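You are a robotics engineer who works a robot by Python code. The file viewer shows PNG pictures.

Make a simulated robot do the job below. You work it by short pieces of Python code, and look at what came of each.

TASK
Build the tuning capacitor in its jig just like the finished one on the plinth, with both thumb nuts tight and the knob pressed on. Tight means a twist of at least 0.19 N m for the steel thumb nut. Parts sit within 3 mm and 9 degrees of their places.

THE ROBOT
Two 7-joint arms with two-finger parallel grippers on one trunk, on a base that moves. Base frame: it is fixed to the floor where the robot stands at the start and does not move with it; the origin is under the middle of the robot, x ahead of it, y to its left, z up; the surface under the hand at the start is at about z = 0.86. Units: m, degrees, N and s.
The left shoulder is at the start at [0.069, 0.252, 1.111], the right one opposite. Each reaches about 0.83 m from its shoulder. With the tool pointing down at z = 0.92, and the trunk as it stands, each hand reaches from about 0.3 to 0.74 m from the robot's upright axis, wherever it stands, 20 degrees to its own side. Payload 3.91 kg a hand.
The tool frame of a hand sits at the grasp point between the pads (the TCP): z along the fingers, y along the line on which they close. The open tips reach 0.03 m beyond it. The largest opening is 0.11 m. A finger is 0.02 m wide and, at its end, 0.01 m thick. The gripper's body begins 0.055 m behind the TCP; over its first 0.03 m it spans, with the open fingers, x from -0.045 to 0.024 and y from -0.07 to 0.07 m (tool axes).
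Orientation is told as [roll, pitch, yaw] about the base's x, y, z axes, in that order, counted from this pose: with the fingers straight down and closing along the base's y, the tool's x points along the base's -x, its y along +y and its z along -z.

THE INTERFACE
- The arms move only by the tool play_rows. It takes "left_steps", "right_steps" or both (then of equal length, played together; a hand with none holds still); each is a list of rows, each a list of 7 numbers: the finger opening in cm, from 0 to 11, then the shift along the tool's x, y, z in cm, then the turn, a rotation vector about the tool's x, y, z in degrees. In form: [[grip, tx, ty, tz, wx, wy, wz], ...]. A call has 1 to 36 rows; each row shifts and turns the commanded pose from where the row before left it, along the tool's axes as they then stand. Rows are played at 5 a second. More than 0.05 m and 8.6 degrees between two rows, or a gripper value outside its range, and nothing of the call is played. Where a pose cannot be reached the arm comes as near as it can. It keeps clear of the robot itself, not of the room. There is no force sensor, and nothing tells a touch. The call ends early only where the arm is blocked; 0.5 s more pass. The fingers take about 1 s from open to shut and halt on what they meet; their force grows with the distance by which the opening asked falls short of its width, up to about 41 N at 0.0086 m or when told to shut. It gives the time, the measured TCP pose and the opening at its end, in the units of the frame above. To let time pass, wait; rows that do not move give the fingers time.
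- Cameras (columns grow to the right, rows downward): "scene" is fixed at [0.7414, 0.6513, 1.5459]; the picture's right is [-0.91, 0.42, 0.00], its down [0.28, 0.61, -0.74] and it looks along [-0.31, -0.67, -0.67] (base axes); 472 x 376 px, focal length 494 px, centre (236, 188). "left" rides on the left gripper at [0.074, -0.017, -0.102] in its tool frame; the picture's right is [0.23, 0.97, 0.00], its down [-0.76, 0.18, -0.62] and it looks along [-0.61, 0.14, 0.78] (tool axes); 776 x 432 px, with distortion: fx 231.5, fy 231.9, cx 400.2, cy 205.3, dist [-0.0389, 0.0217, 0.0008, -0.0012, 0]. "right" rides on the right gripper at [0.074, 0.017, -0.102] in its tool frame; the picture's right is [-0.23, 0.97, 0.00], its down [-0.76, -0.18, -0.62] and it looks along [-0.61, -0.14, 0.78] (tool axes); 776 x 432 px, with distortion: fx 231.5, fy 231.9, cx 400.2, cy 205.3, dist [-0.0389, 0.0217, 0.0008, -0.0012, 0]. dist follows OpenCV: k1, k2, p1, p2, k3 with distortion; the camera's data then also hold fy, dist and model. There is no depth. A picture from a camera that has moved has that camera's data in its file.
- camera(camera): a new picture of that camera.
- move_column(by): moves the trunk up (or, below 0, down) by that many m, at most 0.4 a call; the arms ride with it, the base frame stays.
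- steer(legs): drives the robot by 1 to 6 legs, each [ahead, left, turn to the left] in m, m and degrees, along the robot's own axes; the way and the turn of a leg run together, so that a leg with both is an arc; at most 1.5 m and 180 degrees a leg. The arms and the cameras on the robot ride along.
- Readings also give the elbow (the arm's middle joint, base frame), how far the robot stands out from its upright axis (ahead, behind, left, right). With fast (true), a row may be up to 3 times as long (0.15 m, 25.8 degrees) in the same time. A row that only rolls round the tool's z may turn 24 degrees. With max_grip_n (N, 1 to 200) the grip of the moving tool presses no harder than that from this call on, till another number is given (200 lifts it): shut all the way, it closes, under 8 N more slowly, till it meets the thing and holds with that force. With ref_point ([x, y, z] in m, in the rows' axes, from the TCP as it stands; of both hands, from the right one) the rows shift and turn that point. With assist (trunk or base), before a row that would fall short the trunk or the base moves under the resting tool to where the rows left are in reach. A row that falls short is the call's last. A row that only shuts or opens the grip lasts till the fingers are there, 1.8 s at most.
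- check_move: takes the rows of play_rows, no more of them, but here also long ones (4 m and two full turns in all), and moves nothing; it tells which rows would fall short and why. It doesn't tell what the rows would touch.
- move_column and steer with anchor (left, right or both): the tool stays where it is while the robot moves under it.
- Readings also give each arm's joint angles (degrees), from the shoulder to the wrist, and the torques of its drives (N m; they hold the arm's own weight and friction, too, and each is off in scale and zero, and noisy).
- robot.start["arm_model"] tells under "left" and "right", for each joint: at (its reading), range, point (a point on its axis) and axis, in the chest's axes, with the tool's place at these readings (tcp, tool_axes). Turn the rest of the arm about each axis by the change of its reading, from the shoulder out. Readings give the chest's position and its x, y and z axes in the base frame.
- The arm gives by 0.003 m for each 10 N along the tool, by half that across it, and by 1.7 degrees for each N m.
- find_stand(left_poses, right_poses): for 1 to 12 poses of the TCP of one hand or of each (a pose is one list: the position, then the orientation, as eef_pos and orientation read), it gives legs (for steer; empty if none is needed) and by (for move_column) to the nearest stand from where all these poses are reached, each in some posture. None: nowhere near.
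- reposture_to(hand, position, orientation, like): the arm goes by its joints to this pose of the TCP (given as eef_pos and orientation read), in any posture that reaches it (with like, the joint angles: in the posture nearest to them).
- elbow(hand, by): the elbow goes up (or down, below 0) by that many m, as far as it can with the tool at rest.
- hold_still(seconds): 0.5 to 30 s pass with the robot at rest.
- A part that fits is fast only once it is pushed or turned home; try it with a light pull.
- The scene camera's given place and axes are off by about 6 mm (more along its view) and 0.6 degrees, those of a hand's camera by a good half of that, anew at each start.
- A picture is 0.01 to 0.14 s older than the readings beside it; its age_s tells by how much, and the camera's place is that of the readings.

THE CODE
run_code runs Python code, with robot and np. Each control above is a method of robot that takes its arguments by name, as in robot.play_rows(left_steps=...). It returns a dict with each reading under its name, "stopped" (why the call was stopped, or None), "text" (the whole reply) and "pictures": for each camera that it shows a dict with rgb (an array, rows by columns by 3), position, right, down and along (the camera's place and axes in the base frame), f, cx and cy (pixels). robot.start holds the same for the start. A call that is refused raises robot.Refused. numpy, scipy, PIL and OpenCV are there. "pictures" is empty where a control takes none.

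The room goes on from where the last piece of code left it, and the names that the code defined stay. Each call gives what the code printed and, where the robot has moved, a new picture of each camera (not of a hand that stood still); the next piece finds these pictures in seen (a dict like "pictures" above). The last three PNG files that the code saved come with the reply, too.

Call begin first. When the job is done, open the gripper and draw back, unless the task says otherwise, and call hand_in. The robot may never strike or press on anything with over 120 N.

Request:
begin()

```text
The code runs in /workdir/runs/start0.
time: 0.0
left_eef_pos: [0.4616, 0.3226, 1.1219]
left_orientation: [0.1, 0.0, 0.1]
left_grip_width: 0.11
left_joint angles: [-2.7, 129.3, 47.3, 102.9, 123.6, -90.2, 38.9]
left_joint torques: [13.78, 7.45, 6.11, -3.49, 0.08, 0.06, -0.04]
left_elbow: [0.2064, 0.4951, 1.2943]
right_eef_pos: [0.4149, -0.1207, 1.1286]
right_orientation: [0.1, 0.0, 0.0]
right_grip_width: 0.1098
right_joint angles: [129.5, 29.3, -64.7, 108.1, -70.1, 115.2, -94.5]
right_joint torques: [15.9, -1.0, 5.69, -0.61, -0.05, -0.15, -0.12]
right_elbow: [0.3656, -0.391, 1.1806]
trunk travel left (down, up): [-0.375, 0.139]
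robot x, y, heading: [-0.0037, -0.0026, -0.1]
stands out: [0.513, 0.3, 0.576, 0.463]
chest position: [0.0515, 0.0013, 1.1211]
chest axes: [[0.8749, 0.0, -0.4843], [0.0, 1.0, 0.0], [0.4843, 0.0, 0.8749]]
at 0 s; pictures: scene, right, left
```

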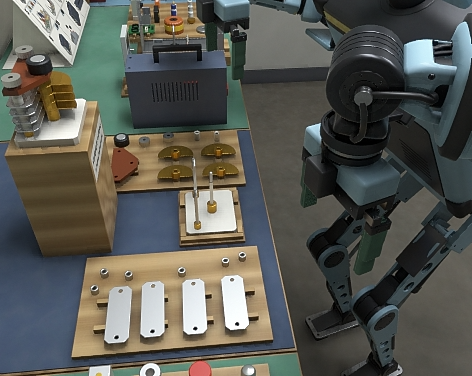

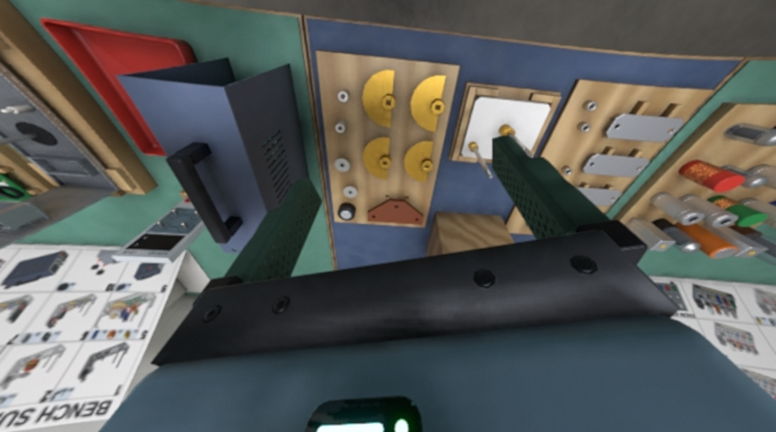

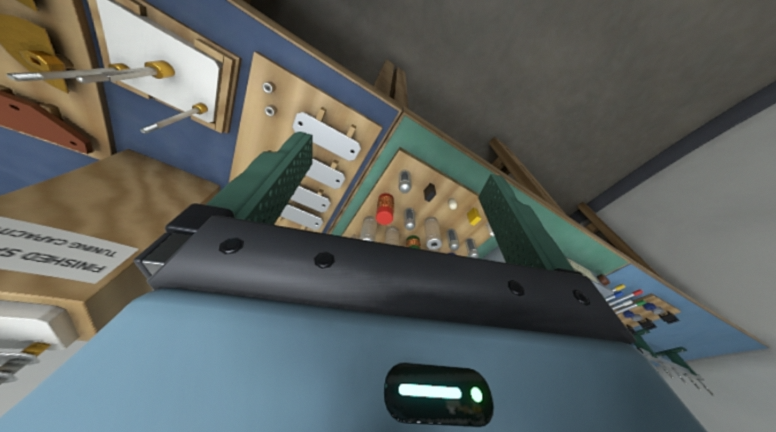

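```python
import numpy as np, cv2
from PIL import Image
print(robot.start.keys())
for k,v in robot.start['pictures'].items():
    print(k,{a:(b if a!='rgb' else b.shape) for a,b in v.items()})
print(robot.start['arm_model'])
print([m for m in dir(robot) if not m.startswith('_')])
def sv(name,rgb,box=None,s=3):
    im=Image.fromarray(rgb)
    if box: im=im.crop(box)
    im=im.resize((int(im.width*s),int(im.height*s)),Image.LANCZOS); im.save(name)
P=robot.start['pictures']
sv('a.png',P['scene']['rgb'],(0,30,290,376),4)
sv('b.png',P['scene']['rgb'],(0,35,120,165),8)
sv('c.png',P['right']['rgb'],(290,30,720,260),3.5)
```

```text
dict_keys(['stopped', 'text', 'time', 'left_eef_pos', 'left_orientation', 'left_grip_width', 'left_joint angles', 'left_joint torques', 'left_elbow', 'right_eef_pos', 'right_orientation', 'right_grip_width', 'right_joint angles', 'right_joint torques', 'right_elbow', 'trunk travel left (down, up)', 'robot x, y, heading', 'stands out', 'chest position', 'chest axes', 'pictures', 'arm_model'])
scene {'position': array([0.7414, 0.6513, 1.5459]), 'right': array([-0.9091,  0.4166,  0.    ]), 'down': array([ 0.2804,  0.6119, -0.7396]), 'along': array([-0.3081, -0.6724, -0.673 ]), 'f': 494.2, 'cx': 236.0, 'cy': 188.0, 'age_s': 0.036, 'rgb': (376, 472, 3)}
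right {'position': array([ 0.3407, -0.1026,  1.2302]), 'right': array([0.2314, 0.9729, 0.0021]), 'down': array([ 0.76  , -0.1822,  0.6239]), 'along': array([ 0.6074, -0.1428, -0.7814]), 'f': 231.5, 'cx': 400.2, 'cy': 205.3, 'fy': 231.9, 'dist': array([-0.0389,  0.0217,  0.0008, -0.0012,  0.    ]), 'model': 'radial', 'age_s': 0.046, 'rgb': (432, 776, 3)}
left {'position': array([0.3877, 0.3071, 1.2222]), 'right': array([-0.2279,  0.9737,  0.    ]), 'down': array([0.7612, 0.1782, 0.6234]), 'along': array([ 0.6071,  0.1421, -0.7818]), 'f': 231.5, 'cx': 400.2, 'cy': 205.3, 'fy': 231.9, 'dist': array([-0.0389,  0.0217,  0.0008, -0.0012,  0.    ]), 'model': 'radial', 'age_s': 0.019, 'rgb': (432, 776, 3)}
{'left': {'at': [-2.74, 129.29, 47.32, 102.92, 123.6, -90.22, 38.86], 'range': [[-66.0, 170.0], [-23.0, 147.0], [-147.0, 147.0], [2.0, 144.0], [-164.0, 164.0], [-115.0, 115.0], [-172.0, 172.0]], 'point': [[0.02, 0.182, 0.0], [0.02, 0.252, 0.0], [0.023, 0.3293, 0.0631], [0.0512, 0.4956, 0.2266], [0.1236, 0.4535, 0.2861], [0.2656, 0.3226, 0.3657], [0.2923, 0.3226, 0.3176]], 'axis': [[0.0, -1.0, 0.0], [0.9989, 0.0, -0.0478], [-0.0303, -0.774, -0.6325], [0.7092, 0.4293, -0.5592], [-0.6797, 0.6268, -0.3809], [-0.5482, -0.7792, -0.3039], [-0.4846, -0.0002, 0.8747]], 'slides': [False, False, False, False, False, False, False], 'tcp': [0.3577, 0.3226, 0.1995], 'tool_axes': [[-0.8747, -0.0007, -0.4846], [-0.0007, 1.0, -0.0002], [0.4846, 0.0002, -0.8747]]}, 'right': {'at': [129.55, 29.29, -64.74, 108.09, -70.11, 115.16, -94.47], 'range': [[-66.0, 170.0], [-23.0, 147.0], [-147.0, 147.0], [2.0, 144.0], [-164.0, 164.0], [-115.0, 115.0], [-172.0, 172.0]], 'point': [[0.02, -0.182, 0.0], [0.02, -0.252, 0.0], [0.0871, -0.3008, 0.0554], [0.2459, -0.3912, 0.2031], [0.2517, -0.3091, 0.2648], [0.2218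, -0.1208, 0.3501], [0.2485, -0.1207, 0.3019]], 'axis': [[0.0, -1.0, 0.0], [0.6367, 0.0, -0.7711], [0.6725, -0.4893, 0.5553], [-0.7368, -0.3722, 0.5644], [-0.1428, 0.9017, 0.4082], [-0.872, 0.0804, -0.4828], [0.4844, 0.0012, -0.8748]], 'slides': [False, False, False, False, False, False, False], 'tcp': [0.3139, -0.1205, 0.1838], 'tool_axes': [[-0.8748, 0.0025, -0.4844], [0.0016, 1.0, 0.0023], [0.4844, 0.0012, -0.8748]]}}
['Refused', 'start']
at 0 s; pictures: a.png, b.png, c.png
```

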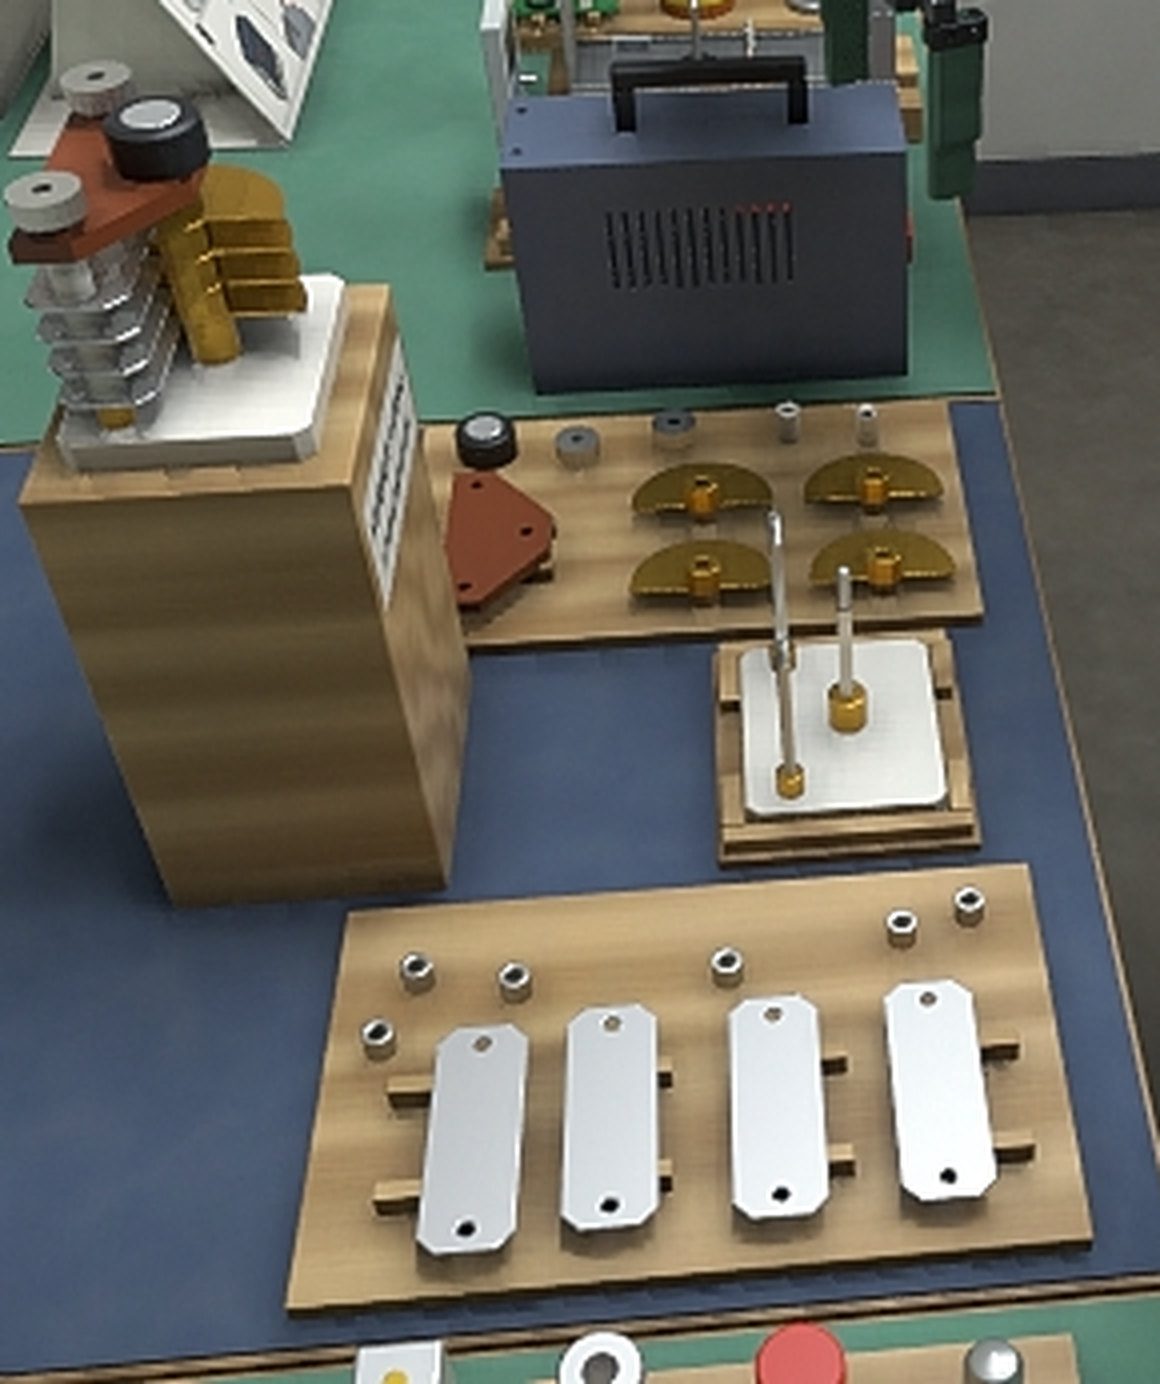

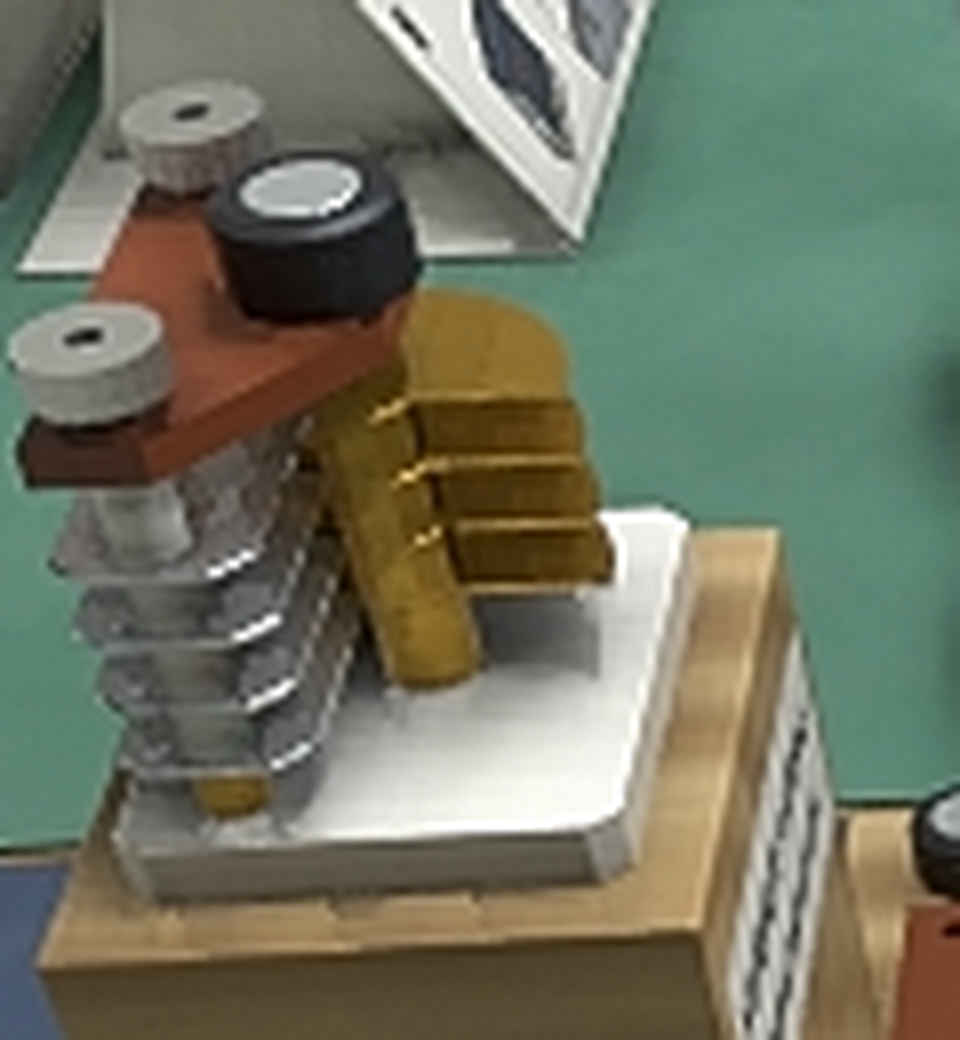

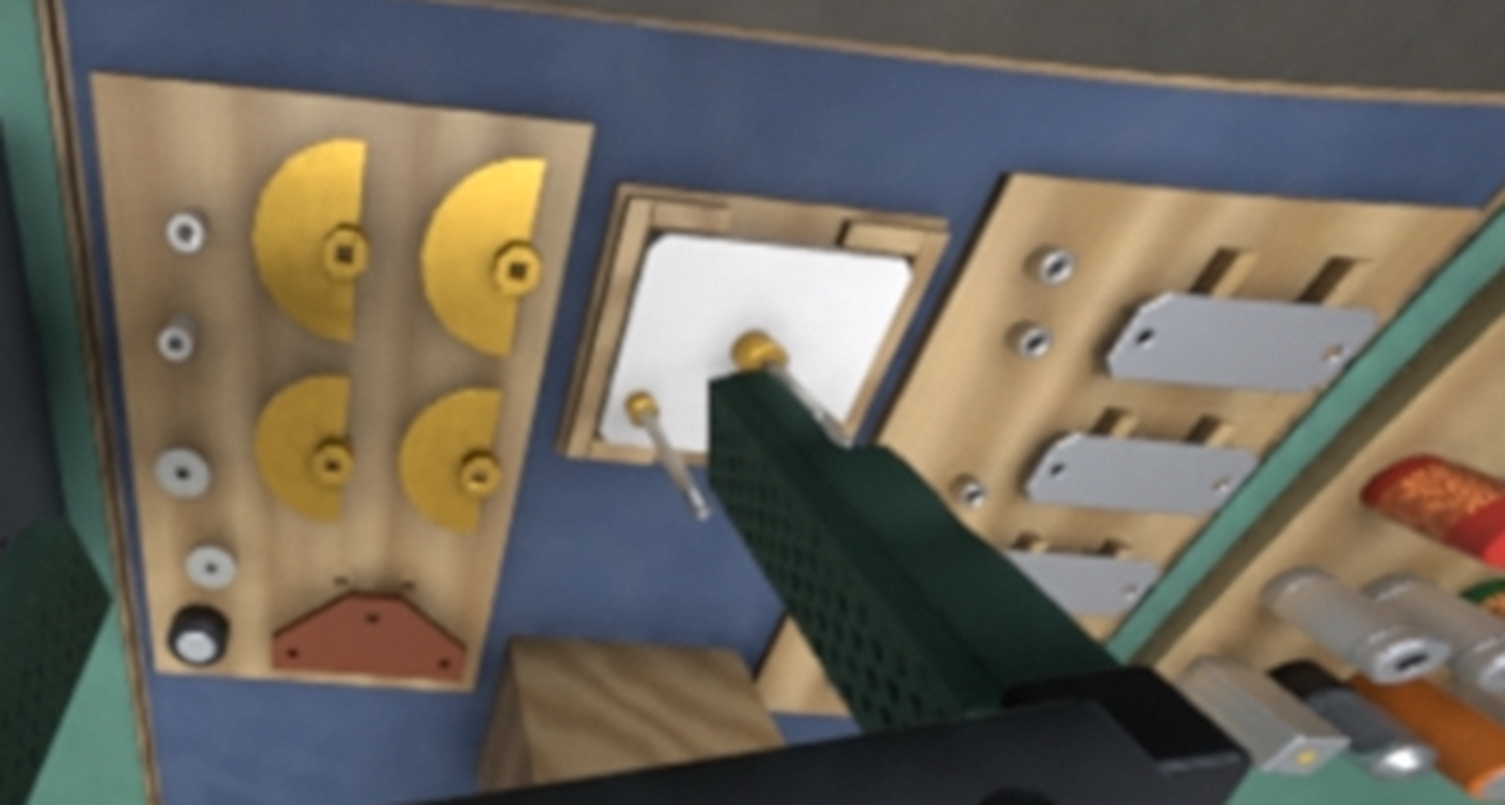

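```python
lib = r'''
import numpy as np, cv2, time, pickle
from PIL import Image, ImageDraw
from scipy.spatial.transform import Rotation as Rot
from scipy.optimize import least_squares
np.set_printoptions(precision=4, suppress=True, linewidth=160)
R0=np.array([[-1.,0,0],[0,1,0],[0,0,-1]])
def o2R(o): return Rot.from_euler('xyz',o,degrees=True).as_matrix()@R0
def R2o(R): return Rot.from_matrix(R@R0.T).as_euler('xyz',degrees=True)
def Kof(c):
    return np.array([[c['f'],0,c['cx']],[0,c.get('fy',c['f']),c['cy']],[0,0,1.]]), np.array(c.get('dist',np.zeros(5)),float)
def Rc(c):
    M=np.array([c['right'],c['down'],c['along']]).T
    U,_,V=np.linalg.svd(M); return U@V
def ray(c,uv):
    K,d=Kof(c)
    p=cv2.undistortPointsIter(np.array(uv,float).reshape(-1,1,2),K,d,None,None,(3,50,1e-9)).reshape(-1,2)
    v=np.c_[p,np.ones(len(p))]@Rc(c).T
    v/=np.linalg.norm(v,axis=1,keepdims=True)
    return v[0] if np.ndim(uv)==1 else v
def onz(c,uv,z):
    v=ray(c,uv); p=np.array(c['position'])
    t=(z-p[2])/v[...,2]
    return p+v*np.asarray(t)[...,None]
def proj(c,X):
    X=np.array(X,float); K,d=Kof(c)
    q=(X.reshape(-1,3)-c['position'])@Rc(c)
    x=q[:,0]/q[:,2]; y=q[:,1]/q[:,2]; r2=x*x+y*y
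    f=1+d[0]*r2+d[1]*r2*r2+d[4]*r2**3
    xd=x*f+2*d[2]*x*y+d[3]*(r2+2*x*x); yd=y*f+d[2]*(r2+2*y*y)+2*d[3]*x*y
    uv=np.c_[K[0,0]*xd+K[0,2],K[1,1]*yd+K[1,2]]
    return uv[0] if X.ndim==1 else uv
def tri(obs):
    A=np.zeros((3,3)); b=np.zeros(3)
    for c,uv in obs:
        v=ray(c,np.array(uv,float)); M=np.eye(3)-np.outer(v,v); A+=M; b+=M@c['position']
    X=np.linalg.solve(A,b)
    return X,[np.round(proj(c,X)-uv,1) for c,uv in obs]
def sv(name,rgb,box=None,s=3,grid=0,pts=None,gain=1.0):
    a=rgb if gain==1.0 else (255*np.clip(rgb/255.,0,1)**(1/gain)).astype(np.uint8)
    im=Image.fromarray(a)
    if box is None: box=(0,0,im.width,im.height)
    box=tuple(int(round(b)) for b in box)
    im=im.crop(box)
    im=im.resize((int(im.width*s),int(im.height*s)),Image.BICUBIC)
    d=ImageDraw.Draw(im)
    T=lambda u,v:((u-box[0]+.5)*s,(v-box[1]+.5)*s)
    if grid:
        for u in range(-(-box[0]//grid)*grid,box[2],grid):
            x=T(u,0)[0]; d.line([(x,0),(x,8)],fill=(255,255,0)); d.text((x+2,8),str(u),fill=(255,255,0))
            for v in range(-(-box[1]//grid)*grid,box[3],grid):
                y=T(0,v)[1]; d.ellipse([x-1,y-1,x+1,y+1],fill=(0,255,255))
        for v in range(-(-box[1]//grid)*grid,box[3],grid):
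            y=T(0,v)[1]; d.line([(0,y),(8,y)],fill=(255,255,0)); d.text((10,y-5),str(v),fill=(255,255,0))
    if pts is not None:
        for p in np.array(pts).reshape(-1,2):
            x,y=T(*p); d.ellipse([x-1.2,y-1.2,x+1.2,y+1.2],fill=(255,0,0))
    if name: im.save(name)
    return im
'''
open('lib.py','w').write(lib); exec(lib)
S=P['scene']; Rr=P['right']; L=P['left']
def a(u,v): return np.array([u/4,v/4+30])-.5
def c(u,v): return np.array([u/3.5+290,v/3.5+30])-.5
for n,x,y in [('vane hub near,left',a(883,557),c(517,270)),('vane hub near,right',a(875,480),c(344,254)),('vane far left',a(704,562),c(478,477)),('vane far right',a(701,487),c(332,465)),
 ('knob',a(486,428),c(198,645)),('nutA',a(577,440),c(211,568)),('nutB',a(673,422),c(182,473)),('long1',a(788,408),c(174,344)),('long2',a(866,411),c(184,232)),
 ('postR top',a(774,515),c(703,515)),('shaft top',a(845,570),c(846,440)),('sp1',a(970,900),c(1055,266)),('sp2',a(902,921),c(1035,342)),('sp3',a(727,962),c(970,494)),
 ('pl1 hole',a(928,998),c(1146,337)),('pl1 hole2',a(948,1175),c(1333,353)),('end hole',a(526,531),c(373,618)),('board corner',a(948,403),c(92,73))]:
    print(n,*tri([(S,x),(Rr,y)]))
print('plinth base',onz(S,a(447,886),0.86),onz(S,a(175,905),0.86))
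for z in (1.05,1.08,1.1,1.12): print(z,onz(S,a(350,487),z),onz(S,a(22,503),z),onz(S,a(388,287),z))
```

```text
vane hub near,left [ 0.445  -0.0727  0.8882] [array([0.2, 0.1]), array([-0.1,  0.3])]
vane hub near,right [ 0.4226 -0.139   0.8848] [array([-0.4, -0.1]), array([ 0.2, -0.6])]
vane far left [ 0.5321 -0.1035  0.8922] [array([-0.1, -0.1]), array([ 0.1, -0.2])]
vane far right [ 0.5117 -0.169   0.888 ] [array([-0.4, -0.2]), array([ 0.2, -0.5])]
knob [ 0.6026 -0.2724  0.8864] [array([-0.4, -0.4]), array([ 0.3, -0.6])]
nutA [ 0.5582 -0.2484  0.8806] [array([-0.5, -0.4]), array([ 0.3, -0.8])]
nutB [ 0.5031 -0.2428  0.8794] [array([-0.3, -0.2]), array([ 0.2, -0.5])]
long1 [ 0.4413 -0.2203  0.8851] [array([-0.2, -0.1]), array([ 0.1, -0.3])]
long2 [ 0.4009 -0.1999  0.8837] [array([0.2, 0.1]), array([-0.1,  0.3])]
postR top [ 0.5188 -0.0249  0.9762] [array([-0.2, -0.1]), array([ 0.2, -0.4])]
shaft top [0.5021 0.024  0.9743] [array([0.7, 0.2]), array([-0.6,  1. ])]
sp1 [0.4975 0.1479 0.8801] [array([0.9, 0.1]), array([-0.8,  1.1])]
sp2 [0.5297 0.1473 0.8813] [array([0.8, 0.1]), array([-0.7,  0.9])]
sp3 [0.6061 0.1359 0.8802] [array([0.6, 0.2]), array([-0.3,  0.5])]
pl1 hole [0.537  0.1916 0.8844] [array([1. , 0.1]), array([-0.9,  1.1])]
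pl1 hole2 [0.5642 0.2715 0.885 ] [array([1.4, 0.1]), array([-1.4,  1.3])]
end hole [ 0.6071 -0.173   0.8867] [array([-0.2, -0.2]), array([ 0.1, -0.3])]
board corner [ 0.342  -0.2186  0.8598] [array([-0.2, -0. ]), array([ 0.1, -0.4])]
plinth base [0.7031 0.026  0.86  ] [ 0.8166 -0.0138  0.86  ]
1.05 [ 0.6974 -0.0255  1.05  ] [ 0.8195 -0.07    1.05  ] [ 0.6495 -0.1679  1.05  ]
1.08 [0.7    0.0155 1.08  ] [ 0.8148 -0.0264  1.08  ] [ 0.655  -0.1184  1.08  ]
1.1 [0.7018 0.0428 1.1   ] [0.8116 0.0027 1.1   ] [ 0.6587 -0.0853  1.1   ]
1.12 [0.7036 0.07   1.12  ] [0.8085 0.0318 1.12  ] [ 0.6624 -0.0523  1.12  ]
at 0 s; pictures: none, as the robot has not moved
```

```python
lib2 = r'''
def upd(r):
    global st
    for k,v in r.items():
        if k not in('pictures',): st[k]=v
    return r
def meas(h): return np.array(st[h+'_eef_pos'],float), o2R(st[h+'_orientation'])
def sync(h):
    cmd[h]=meas(h)
def rows_to(p0,Ra,p1,Rb,g,step=0.03,astep=7.,n=None):
    w=Rot.from_matrix(Ra.T@Rb).as_rotvec()
    ang=np.degrees(np.linalg.norm(w))
    if n is None: n=max(1,int(np.ceil(max(np.linalg.norm(p1-p0)/step,ang/astep)-1e-9)))
    rows=[];R=Ra.copy()
    for i in range(n):
        t=R.T@(p1-p0)/n
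        rows.append([float(g)]+[float(x) for x in t*100]+[float(x) for x in np.degrees(w/n)])
        R=R@Rot.from_rotvec(w/n).as_matrix()
    return rows
def apply_rows(p,R,rows):
    p=p.copy();R=R.copy()
    for r in rows:
        p=p+R@np.array(r[1:4])/100; R=R@Rot.from_rotvec(np.radians(r[4:7])).as_matrix()
    return p,R
def play(h,rows,**kw):
    r=None
    for i in range(0,len(rows),36):
        ch=rows[i:i+36]
        r=upd(robot.play_rows(**{h+'_steps':ch},**kw))
        cmd[h]=apply_rows(*cmd[h],ch); grip[h]=ch[-1][0]
        if r['stopped']:
            print('STOPPED',r['stopped']); print(r['text']); sync(h); raise RuntimeError('stopped')
    return r
def asR(o,h):
    if o is None: return cmd[h][1]
    o=np.array(o,float)
    if o.ndim==0: return o2R([0,0,float(o)])
    return o2R(o) if o.ndim==1 else o
def path(h,wps,g=None,step=0.03,astep=7.):
    p,R=cmd[h]; g=grip[h] if g is None else g; rows=[]
    for q,o in wps:
        q=p if q is None else np.array(q,float); Rb=R if o is None else asR(o,h)
        rows+=rows_to(p,R,q,Rb,g,step,astep); p,R=q,Rb
    return rows
def go(h,p=None,o=None,g=None,step=0.03,astep=7.,quiet=False,**kw):
    r=play(h,path(h,[(p,o)],g,step,astep),**kw)
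    if not quiet: rep(h)
    return r
def rel(h,d,g=None,step=0.03,**kw): return go(h,cmd[h][0]+np.array(d,float),None,g,step,**kw)
def err(h):
    p,R=meas(h); return (p-cmd[h][0])*1000, np.degrees(Rot.from_matrix(R@cmd[h][1].T).as_rotvec())
def rep(h):
    e,a=err(h)
    print(h,'t=%.1f'%st['time'],np.array(st[h+'_eef_pos']),st[h+'_orientation'],'w',st[h+'_grip_width'],'err mm',e.round(1),'deg',a.round(1))
def chk(h,wps):
    r=robot.check_move(**{h+'_steps':path(h,wps,None,0.5,40)}); print(r['text']); return r
def setg(h,g,n=1,**kw):
    r=play(h,[[g,0,0,0,0,0,0]]*n,**kw); rep(h); return r
def snap(h,tag=None):
    r=upd(robot.camera(camera=h)); c=dict(r['pictures'][h])
    c['cam']=h
    for k in('left','right'): c[k+'_pose']=meas(k); c[k+'_cmd']=cmd[k]; c[k+'_w']=st[k+'_grip_width']
    tag=tag or 'p%d'%len(pics)
    pics[tag]=c
    return c
'''
open('lib2.py','w').write(lib2); exec(lib2)
st={};cmd={};grip={'left':11,'right':11};pics={}
upd(robot.start); sync('left'); sync('right')
for h in('scene','left','right'): snap(h,'s_'+h)
r=chk('left',[([0.55,0.2,1.08],-19)])
r=chk('right',[([0.50,-0.14,1.10],-19)])
go('left',[0.56,0.22,1.10],-19)
go('right',[0.50,-0.14,1.10],-19)
print(st['text'])
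for h in('scene','left','right'): snap(h,'a_'+h)
```

```text
every row is in reach
every row is in reach
left t=1.5 [0.5614 0.2192 1.0988] [-0.1, 0.1, -19.0] w 0.11 err mm [ 1.4 -0.8 -1.2] deg [-0.1  0.1  0. ]
right t=2.8 [ 0.4993 -0.1386  1.1004] [-0.3, -0.1, -18.9] w 0.1098 err mm [-0.7  1.4  0.4] deg [-0.3  0.   0.1]
time: 2.8
left_eef_pos: [0.5611, 0.22, 1.1008]
left_orientation: [0.0, -0.2, -19.0]
left_grip_width: 0.11
left_joint angles: [-27.7, 146.7, 69.4, 81.3, 117.0, -93.0, 24.7]
left_joint torques: [18.48, 2.36, 6.24, -2.86, 0.07, 0.15, -0.06]
left_elbow: [0.3199, 0.4128, 1.2574]
right_eef_pos: [0.4993, -0.1386, 1.1004]
right_orientation: [-0.3, -0.1, -18.9]
right_grip_width: 0.1098
right_joint angles: [138.8, 30.9, -85.3, 93.9, -71.8, 103.5, -95.1]
right_joint torques: [16.82, -0.41, 6.56, -0.57, -0.15, -0.22, -0.15]
right_elbow: [0.3494, -0.395, 1.211]
right joints allow a turn about the tool's z of: [280.0, -80.0]
trunk travel left (down, up): [-0.375, 0.139]
robot x, y, heading: [-0.0037, -0.0026, -0.1]
stands out: [0.613, 0.301, 0.49, 0.465]
chest position: [0.0521, -0.0011, 1.1162]
chest axes: [[0.8731, 0.0, -0.4876], [0.0, 1.0, -0.0001], [0.4876, 0.0001, 0.8731]]
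at 3 s; pictures: scene, right, left
```

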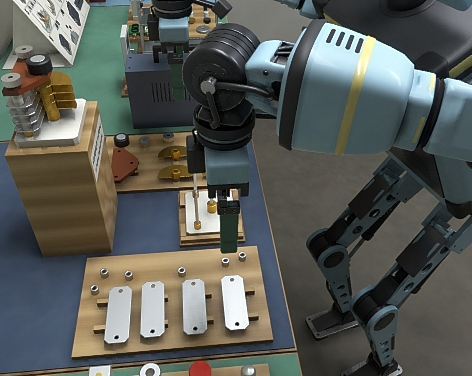

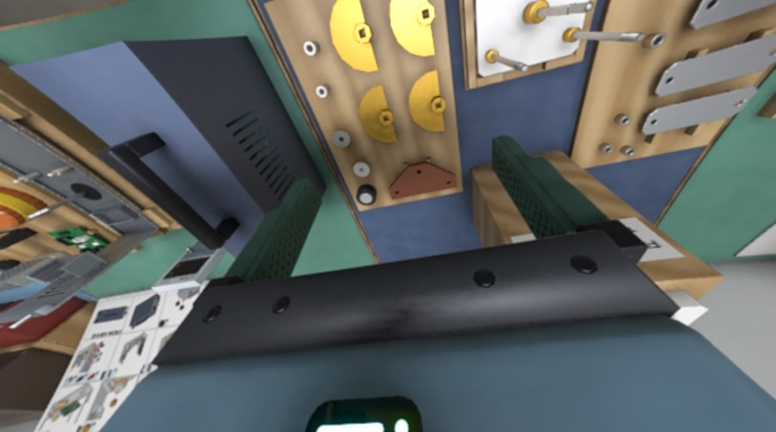

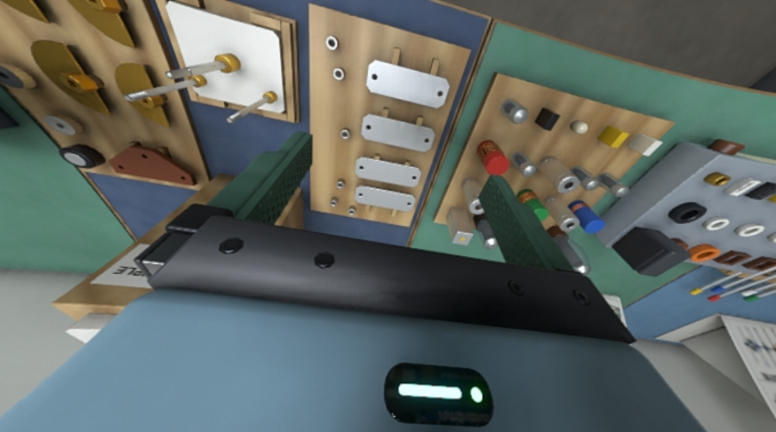

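```python
go('left',[0.45,0.32,1.12],-19)
r=chk('right',[([0.50,-0.10,1.17],[0,-30,-19]),([0.58,-0.03,1.18],[0,-62,-19])])
r=chk('right',[([0.50,-0.10,1.17],[0,-30,0]),([0.58,-0.10,1.18],[0,-62,10])])
r=chk('left',[([0.55,0.2,1.18],[0,-30,-40]),([0.66,0.09,1.18],[0,-62,-65])])
```

```text
left t=4.2 [0.448  0.3198 1.1185] [0.0, -0.3, -19.0] w 0.11 err mm [-2.  -0.2 -1.5] deg [-0.1 -0.3 -0. ]
every row is in reach
every row is in reach
every row is in reach
at 4 s; pictures: scene, left
```

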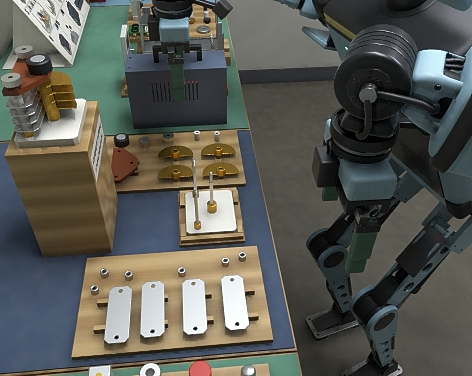

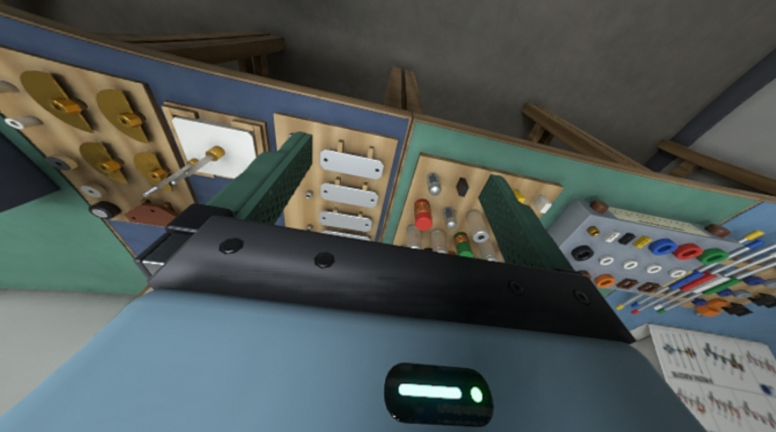

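```python
go('right',[0.50,-0.10,1.17],[0,-30,-19])
snap('right','b1')
go('right',[0.58,-0.03,1.18],[0,-62,-19])
c=snap('right','b2'); snap('scene','b2s')
sv('a.png',np.ascontiguousarray(c['rgb'][::-1,::-1]),(250,160,520,400),4)
```

```text
right t=5.6 [ 0.4999 -0.1001  1.1702] [0.1, -30.2, -19.0] w 0.1098 err mm [-0.1 -0.1  0.2] deg [ 0.  -0.2  0.1]
right t=7.0 [ 0.5806 -0.0286  1.1796] [0.1, -62.0, -19.2] w 0.1098 err mm [ 0.6  1.4 -0.4] deg [ 0.  -0.  -0.1]
at 7 s; pictures: scene, right, a.png
```

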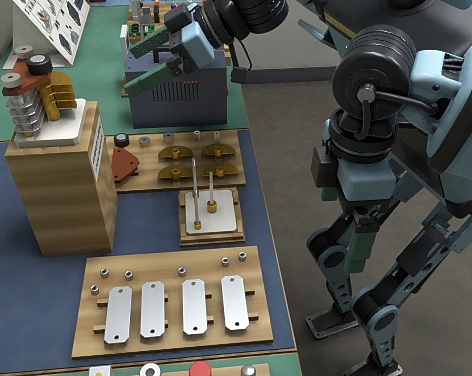

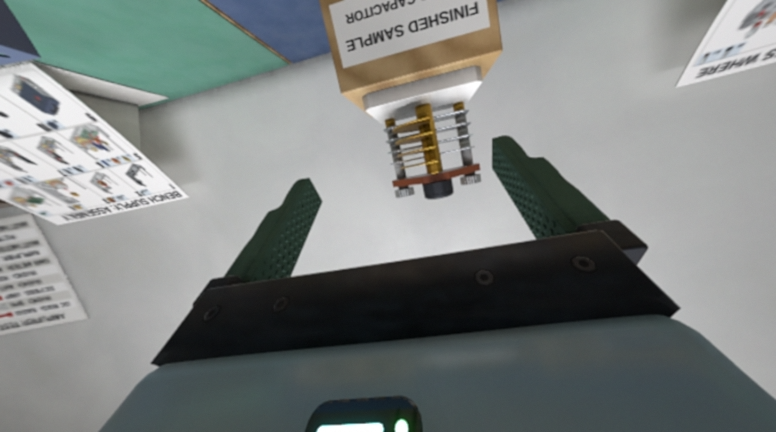

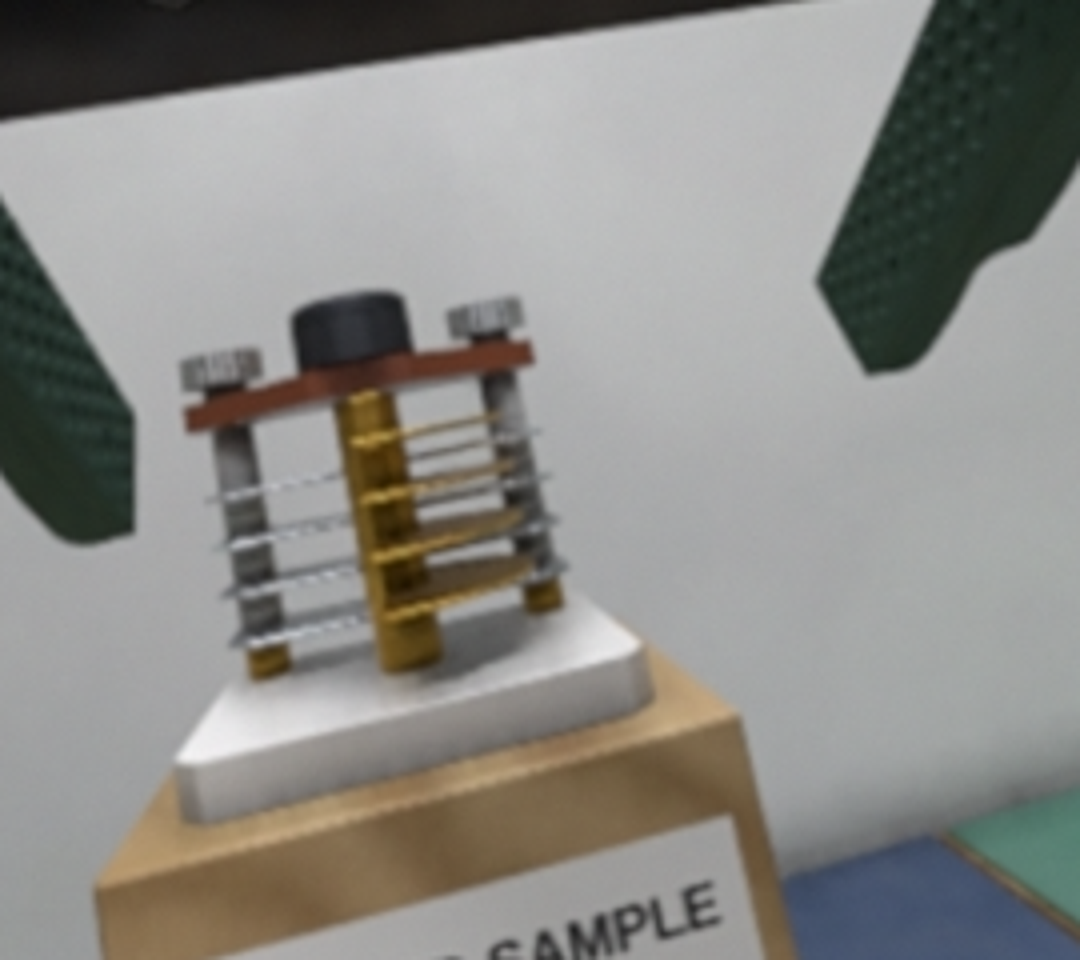

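```python
def upright(c,X,name,half=0.07,W=1000):
    # virtual upright camera looking at X
    p=np.array(c['position']); a=np.array(X)-p; d=np.linalg.norm(a); a/=d
    r=np.cross(a,[0,0,1.]); r/=np.linalg.norm(r); dn=np.cross(a,r)
    g=np.linspace(-half,half,W); gx,gy=np.meshgrid(g,g)
    Q=np.array(X)+gx[...,None]*r+gy[...,None]*dn
    uv=proj(c,Q.reshape(-1,3)).reshape(W,W,2).astype(np.float32)
    im=cv2.remap(c['rgb'],uv[...,0],uv[...,1],cv2.INTER_CUBIC)
    if name: Image.fromarray(im).save(name)
    return im
go('right',[0.62,-0.04,1.165],[0,-58,-19])
c=snap('right','b3')
X=np.array([0.725,-0.055,1.145])
upright(c,X,'a.png')
go('right',[0.60,-0.10,1.17],[0,-58,-5])
go('right',[0.615,-0.135,1.17],[0,-55,25])
c=snap('right','b4')
upright(c,X,'b.png')
```

```text
right t=7.9 [ 0.621  -0.0386  1.1665] [-0.3, -58.2, -18.9] w 0.1098 err mm [1.  1.4 1.5] deg [-0.2 -0.1 -0.2]
right t=9.1 [ 0.5982 -0.1006  1.1695] [-0.3, -58.1, -4.7] w 0.1098 err mm [-1.8 -0.6 -0.5] deg [-0.2 -0.1  0. ]
right t=10.6 [ 0.6152 -0.1361  1.1702] [-0.1, -55.1, 25.2] w 0.1098 err mm [ 0.2 -1.1  0.2] deg [-0.  -0.1  0.1]
at 11 s; pictures: scene, right, a.png, b.png
```

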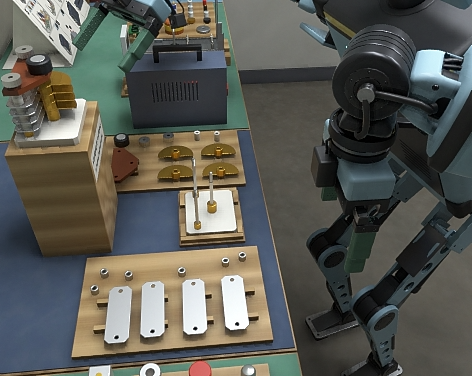

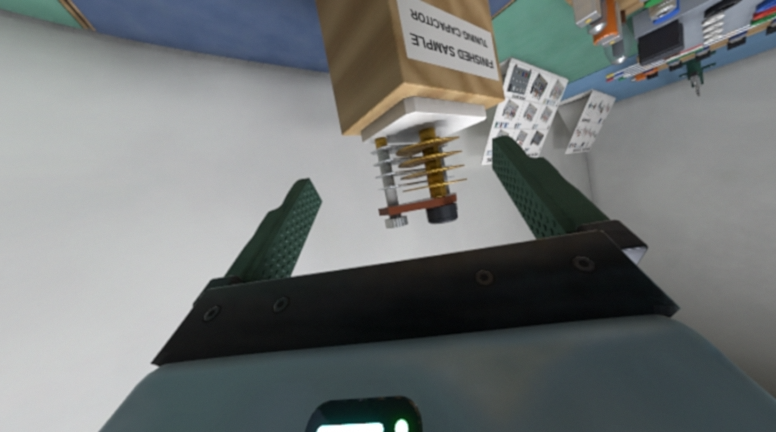

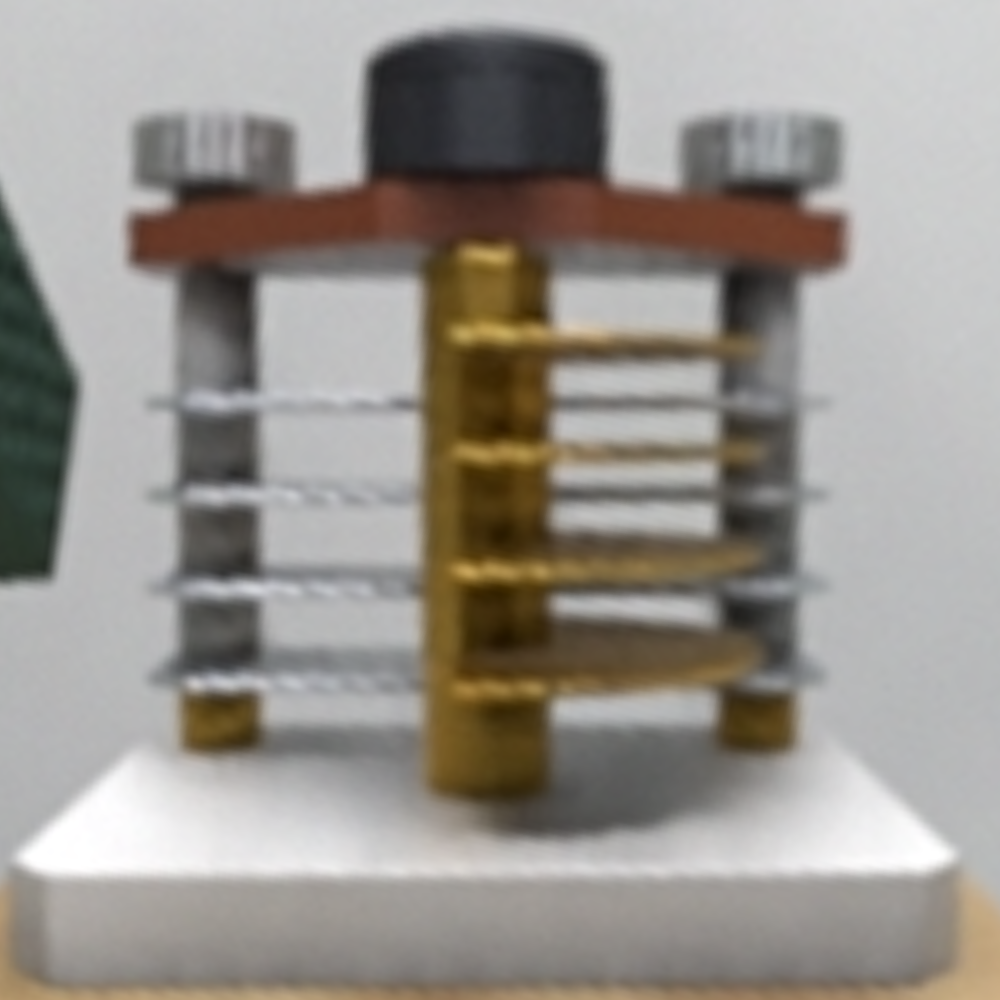

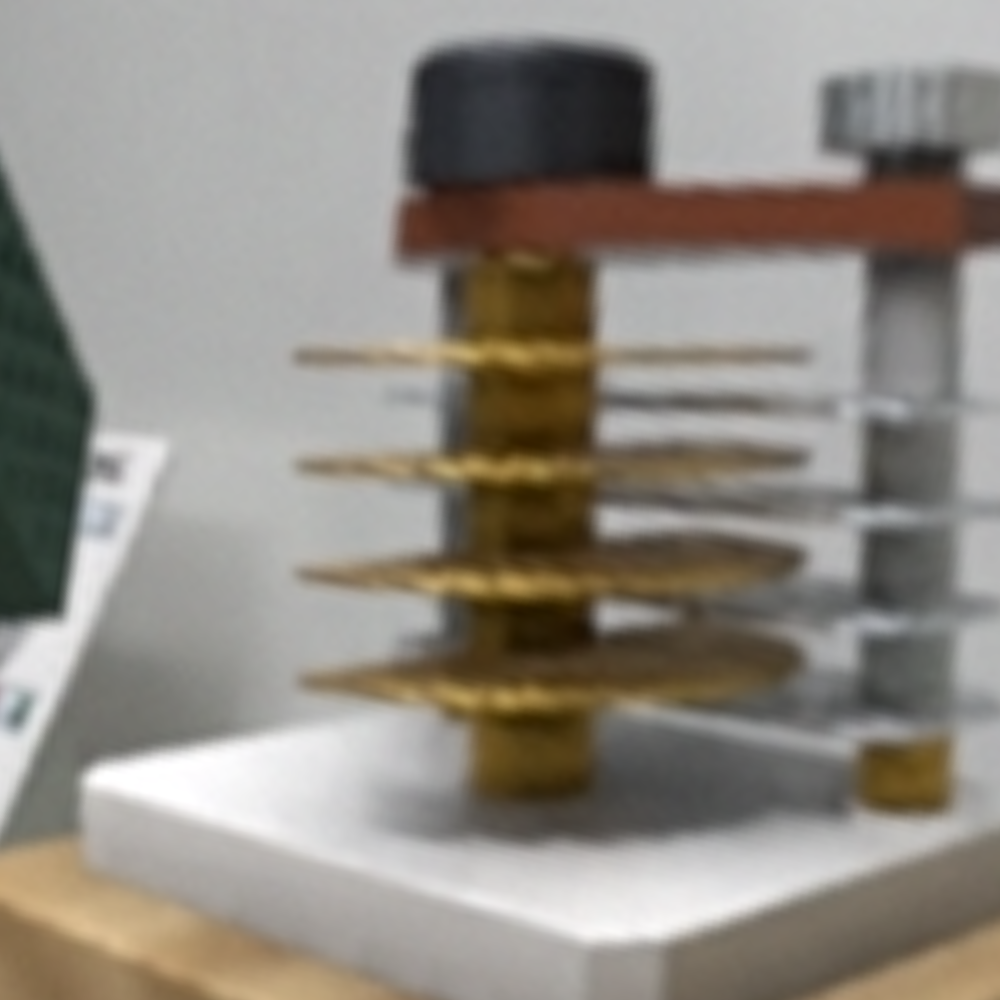

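```python
S=pics['s_scene']
YAW=-19.0
def UV(X): 
    X=np.array(X); a=np.radians(YAW); return np.array([np.cos(a)*X[...,0]+np.sin(a)*X[...,1],-np.sin(a)*X[...,0]+np.cos(a)*X[...,1],X[...,2]]).T
def XY(u,v,z):
    a=np.radians(YAW); return np.array([np.cos(a)*u-np.sin(a)*v,np.sin(a)*u+np.cos(a)*v,z])
print('box bottom',UV(onz(S,[134,128],0.86)),UV(onz(S,[226.5,123.5],0.86)))
print('box top',UV(tri([(S,[226,68]),(pics['a_right'],[127,42])])[0]),UV(tri([(S,[201,46]),(pics['a_right'],[100,152])])[0]))
print('plinth',UV(onz(S,a(447,886),0.86)),UV(onz(S,a(175,905),0.86)),UV(onz(S,a(388,287),1.09)))
for n,x in [('shaft',[0.502,0.024,0.974]),('knob',[0.6026,-0.2724,0.8864]),('long2',[0.4009,-0.1999,0.8837]),('sp1',[0.4975,0.1479,0.88])]: print(n,UV(x))
for uv in [(415,972),(378,1037),(515,980)]: print(UV(onz(S,a(*uv),0.88)))
go('right',[0.55,-0.12,1.17],[0,-40,0])
go('right',XY(0.46,0.03,1.10),[0,0,-19])
c=snap('right','c1')
go('right',XY(0.47,0.02,1.02),[0,0,-19])
c=snap('right','c2')
sv('a.png',c['rgb'],(230,0,680,260),3.2)
```

```text
box bottom [ 0.636  -0.1278  0.86  ] [ 0.4153 -0.1248  0.86  ]
box top [ 0.4113 -0.1463  0.9964] [ 0.4672 -0.2205  1.0173]
plinth [0.6563 0.2535 0.86  ] [0.7766 0.2528 0.86  ] [0.6542 0.1176 1.09  ]
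shaft [0.4668 0.1861 0.974 ]
knob [ 0.6585 -0.0614  0.8864]
long2 [ 0.4441 -0.0585  0.8837]
sp1 [0.4222 0.3018 0.88  ]
[0.6607 0.3176 0.88  ]
[0.6724 0.3499 0.88  ]
[0.6185 0.326  0.88  ]
right t=12.1 [ 0.5495 -0.1212  1.1721] [0.2, -39.9, -0.6] w 0.1098 err mm [-0.5 -1.2  2.1] deg [ 0.2  0.1 -0.5]
right t=14.0 [ 0.4444 -0.1215  1.1003] [-0.1, 0.2, -19.2] w 0.1098 err mm [-0.3 -0.1  0.3] deg [-0.   0.2 -0.2]
right t=15.0 [ 0.4506 -0.1352  1.0196] [-0.1, 0.1, -19.2] w 0.1098 err mm [-0.3 -1.1 -0.4] deg [-0.1  0.1 -0.2]
at 15 s; pictures: scene, right, a.png
```

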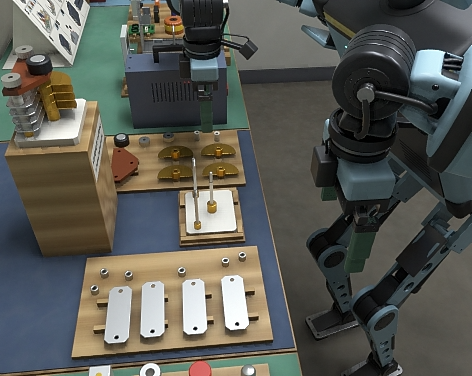

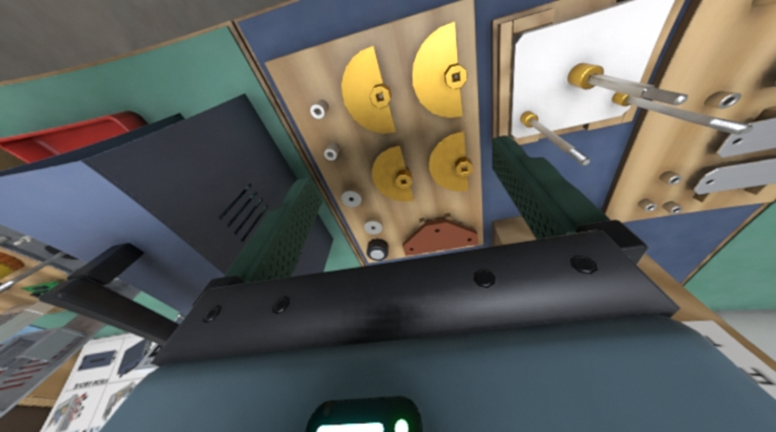

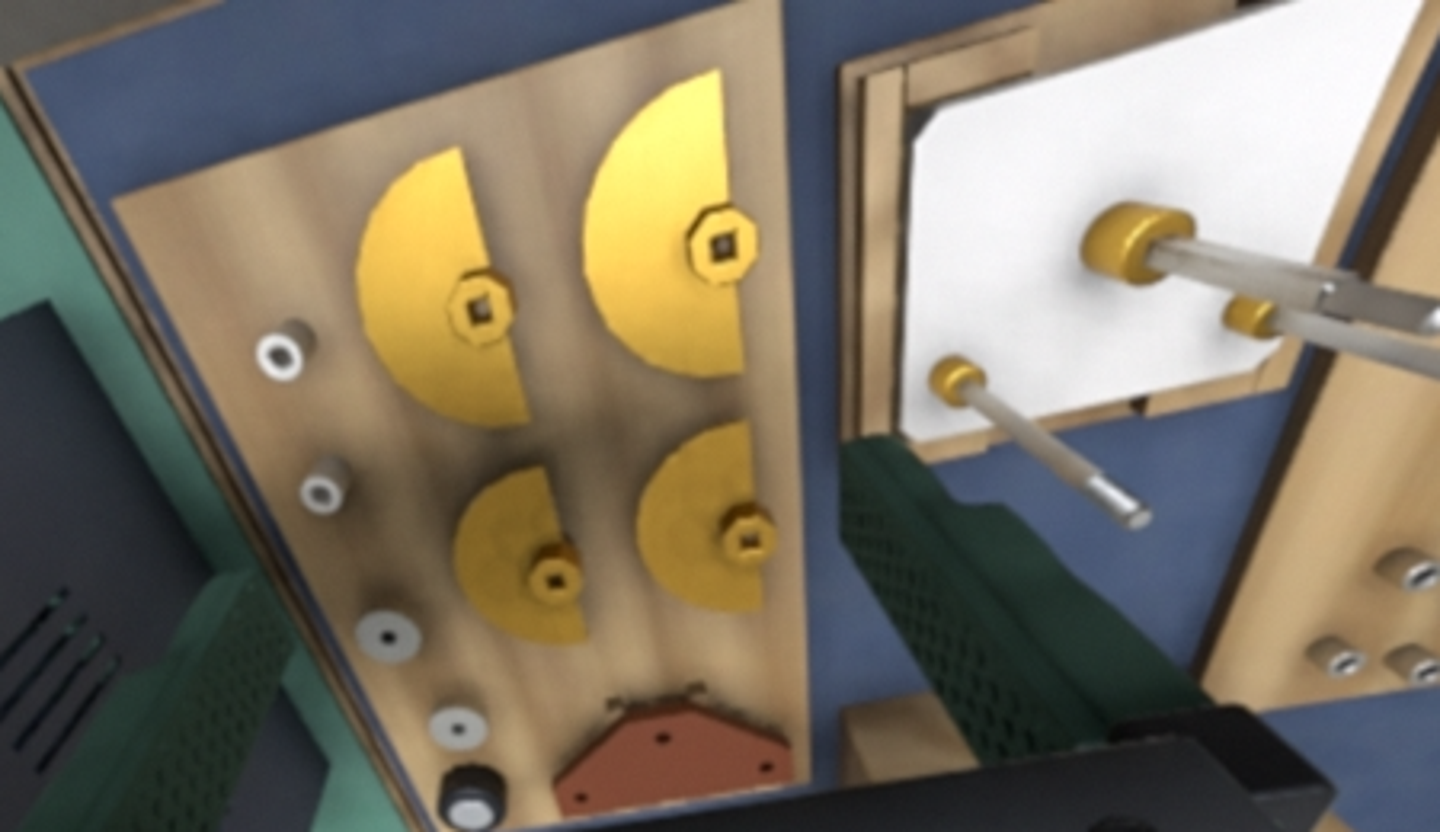

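```python
views=[(0.52,0.02,1.05,[0,0,-19]),(0.57,0.01,1.04,[0,15,-19]),(0.52,0.06,1.06,[0,10,20]),(0.50,0.12,1.06,[0,0,50]),(0.46,0.16,1.06,[0,0,10]),(0.46,0.18,1.04,[0,0,-19]),(0.52,0.18,1.05,[0,15,-19]),(0.48,0.14,1.08,[10,0,-55]),(0.48,0.05,1.08,[-15,0,-40]),(0.44,0.10,1.10,[15,-10,-19])]
r=chk('right',[(XY(u,v,z),o) for u,v,z,o in views])
```

```text
every row is in reach
at 15 s; pictures: scene
```

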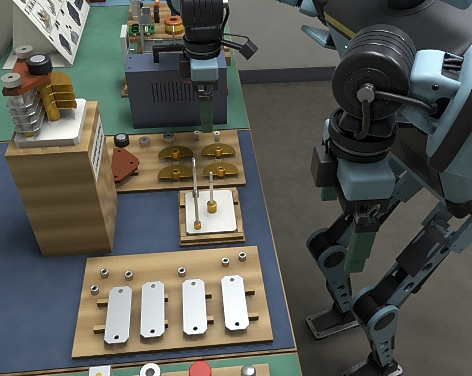

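```python
for i,(u,v,z,o) in enumerate(views):
    go('right',XY(u,v,z),o); snap('right','R%d'%i)
def sheet(name,tags,cols=2,s=1):
    ims=[pics[t]['rgb'][:300] for t in tags]
    while len(ims)%cols: ims.append(ims[0]*0)
    im=np.vstack([np.hstack(ims[i:i+cols]) for i in range(0,len(ims),cols)])
    sv(name,im,None,s)
sheet('a.png',['R%d'%i for i in range(10)])
```

```text
right t=15.9 [ 0.4973 -0.1507  1.0497] [-0.1, 0.2, -19.2] w 0.1098 err mm [-0.9 -0.3 -0.3] deg [-0.   0.2 -0.2]
right t=17.0 [ 0.5423 -0.1763  1.039 ] [0.2, 15.2, -19.0] w 0.1098 err mm [ 0.1 -0.2 -1. ] deg [ 0.2  0.1 -0.1]
right t=18.6 [ 0.5116 -0.1116  1.0603] [-0.3, 10.0, 19.8] w 0.1098 err mm [0.4 1.  0.3] deg [-0.3 -0.1 -0.1]
right t=20.0 [ 0.5116 -0.0492  1.0605] [0.0, 0.3, 50.1] w 0.1098 err mm [-0.2  0.1  0.5] deg [-0.2  0.2  0.1]
right t=21.8 [0.4886 0.001  1.059 ] [0.0, -0.1, 9.7] w 0.1098 err mm [ 1.6 -0.5 -1. ] deg [ 0.  -0.1 -0.3]
right t=23.3 [0.4934 0.0207 1.0401] [-0.2, 0.0, -19.1] w 0.1098 err mm [-0.1  0.3  0.1] deg [-0.2  0.1 -0.1]
right t=24.3 [0.5521 0.002  1.0497] [-0.1, 15.2, -19.1] w 0.1098 err mm [ 1.8  1.1 -0.3] deg [-0.   0.2 -0.1]
right t=25.9 [ 0.4998 -0.0235  1.0792] [9.9, 0.0, -55.3] w 0.1098 err mm [ 0.4  0.4 -0.8] deg [-0.1  0.1 -0.3]
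right t=27.4 [ 0.4707 -0.1106  1.0796] [-15.1, 0.3, -40.1] w 0.1098 err mm [ 0.6 -1.6 -0.4] deg [ 0.1  0.3 -0.1]
right t=28.9 [ 0.4489 -0.0465  1.1022] [14.8, -9.9, -19.1] w 0.1098 err mm [0.3 2.2 2.2] deg [-0.2  0.2 -0.1]
at 29 s; pictures: scene, right, a.png
```

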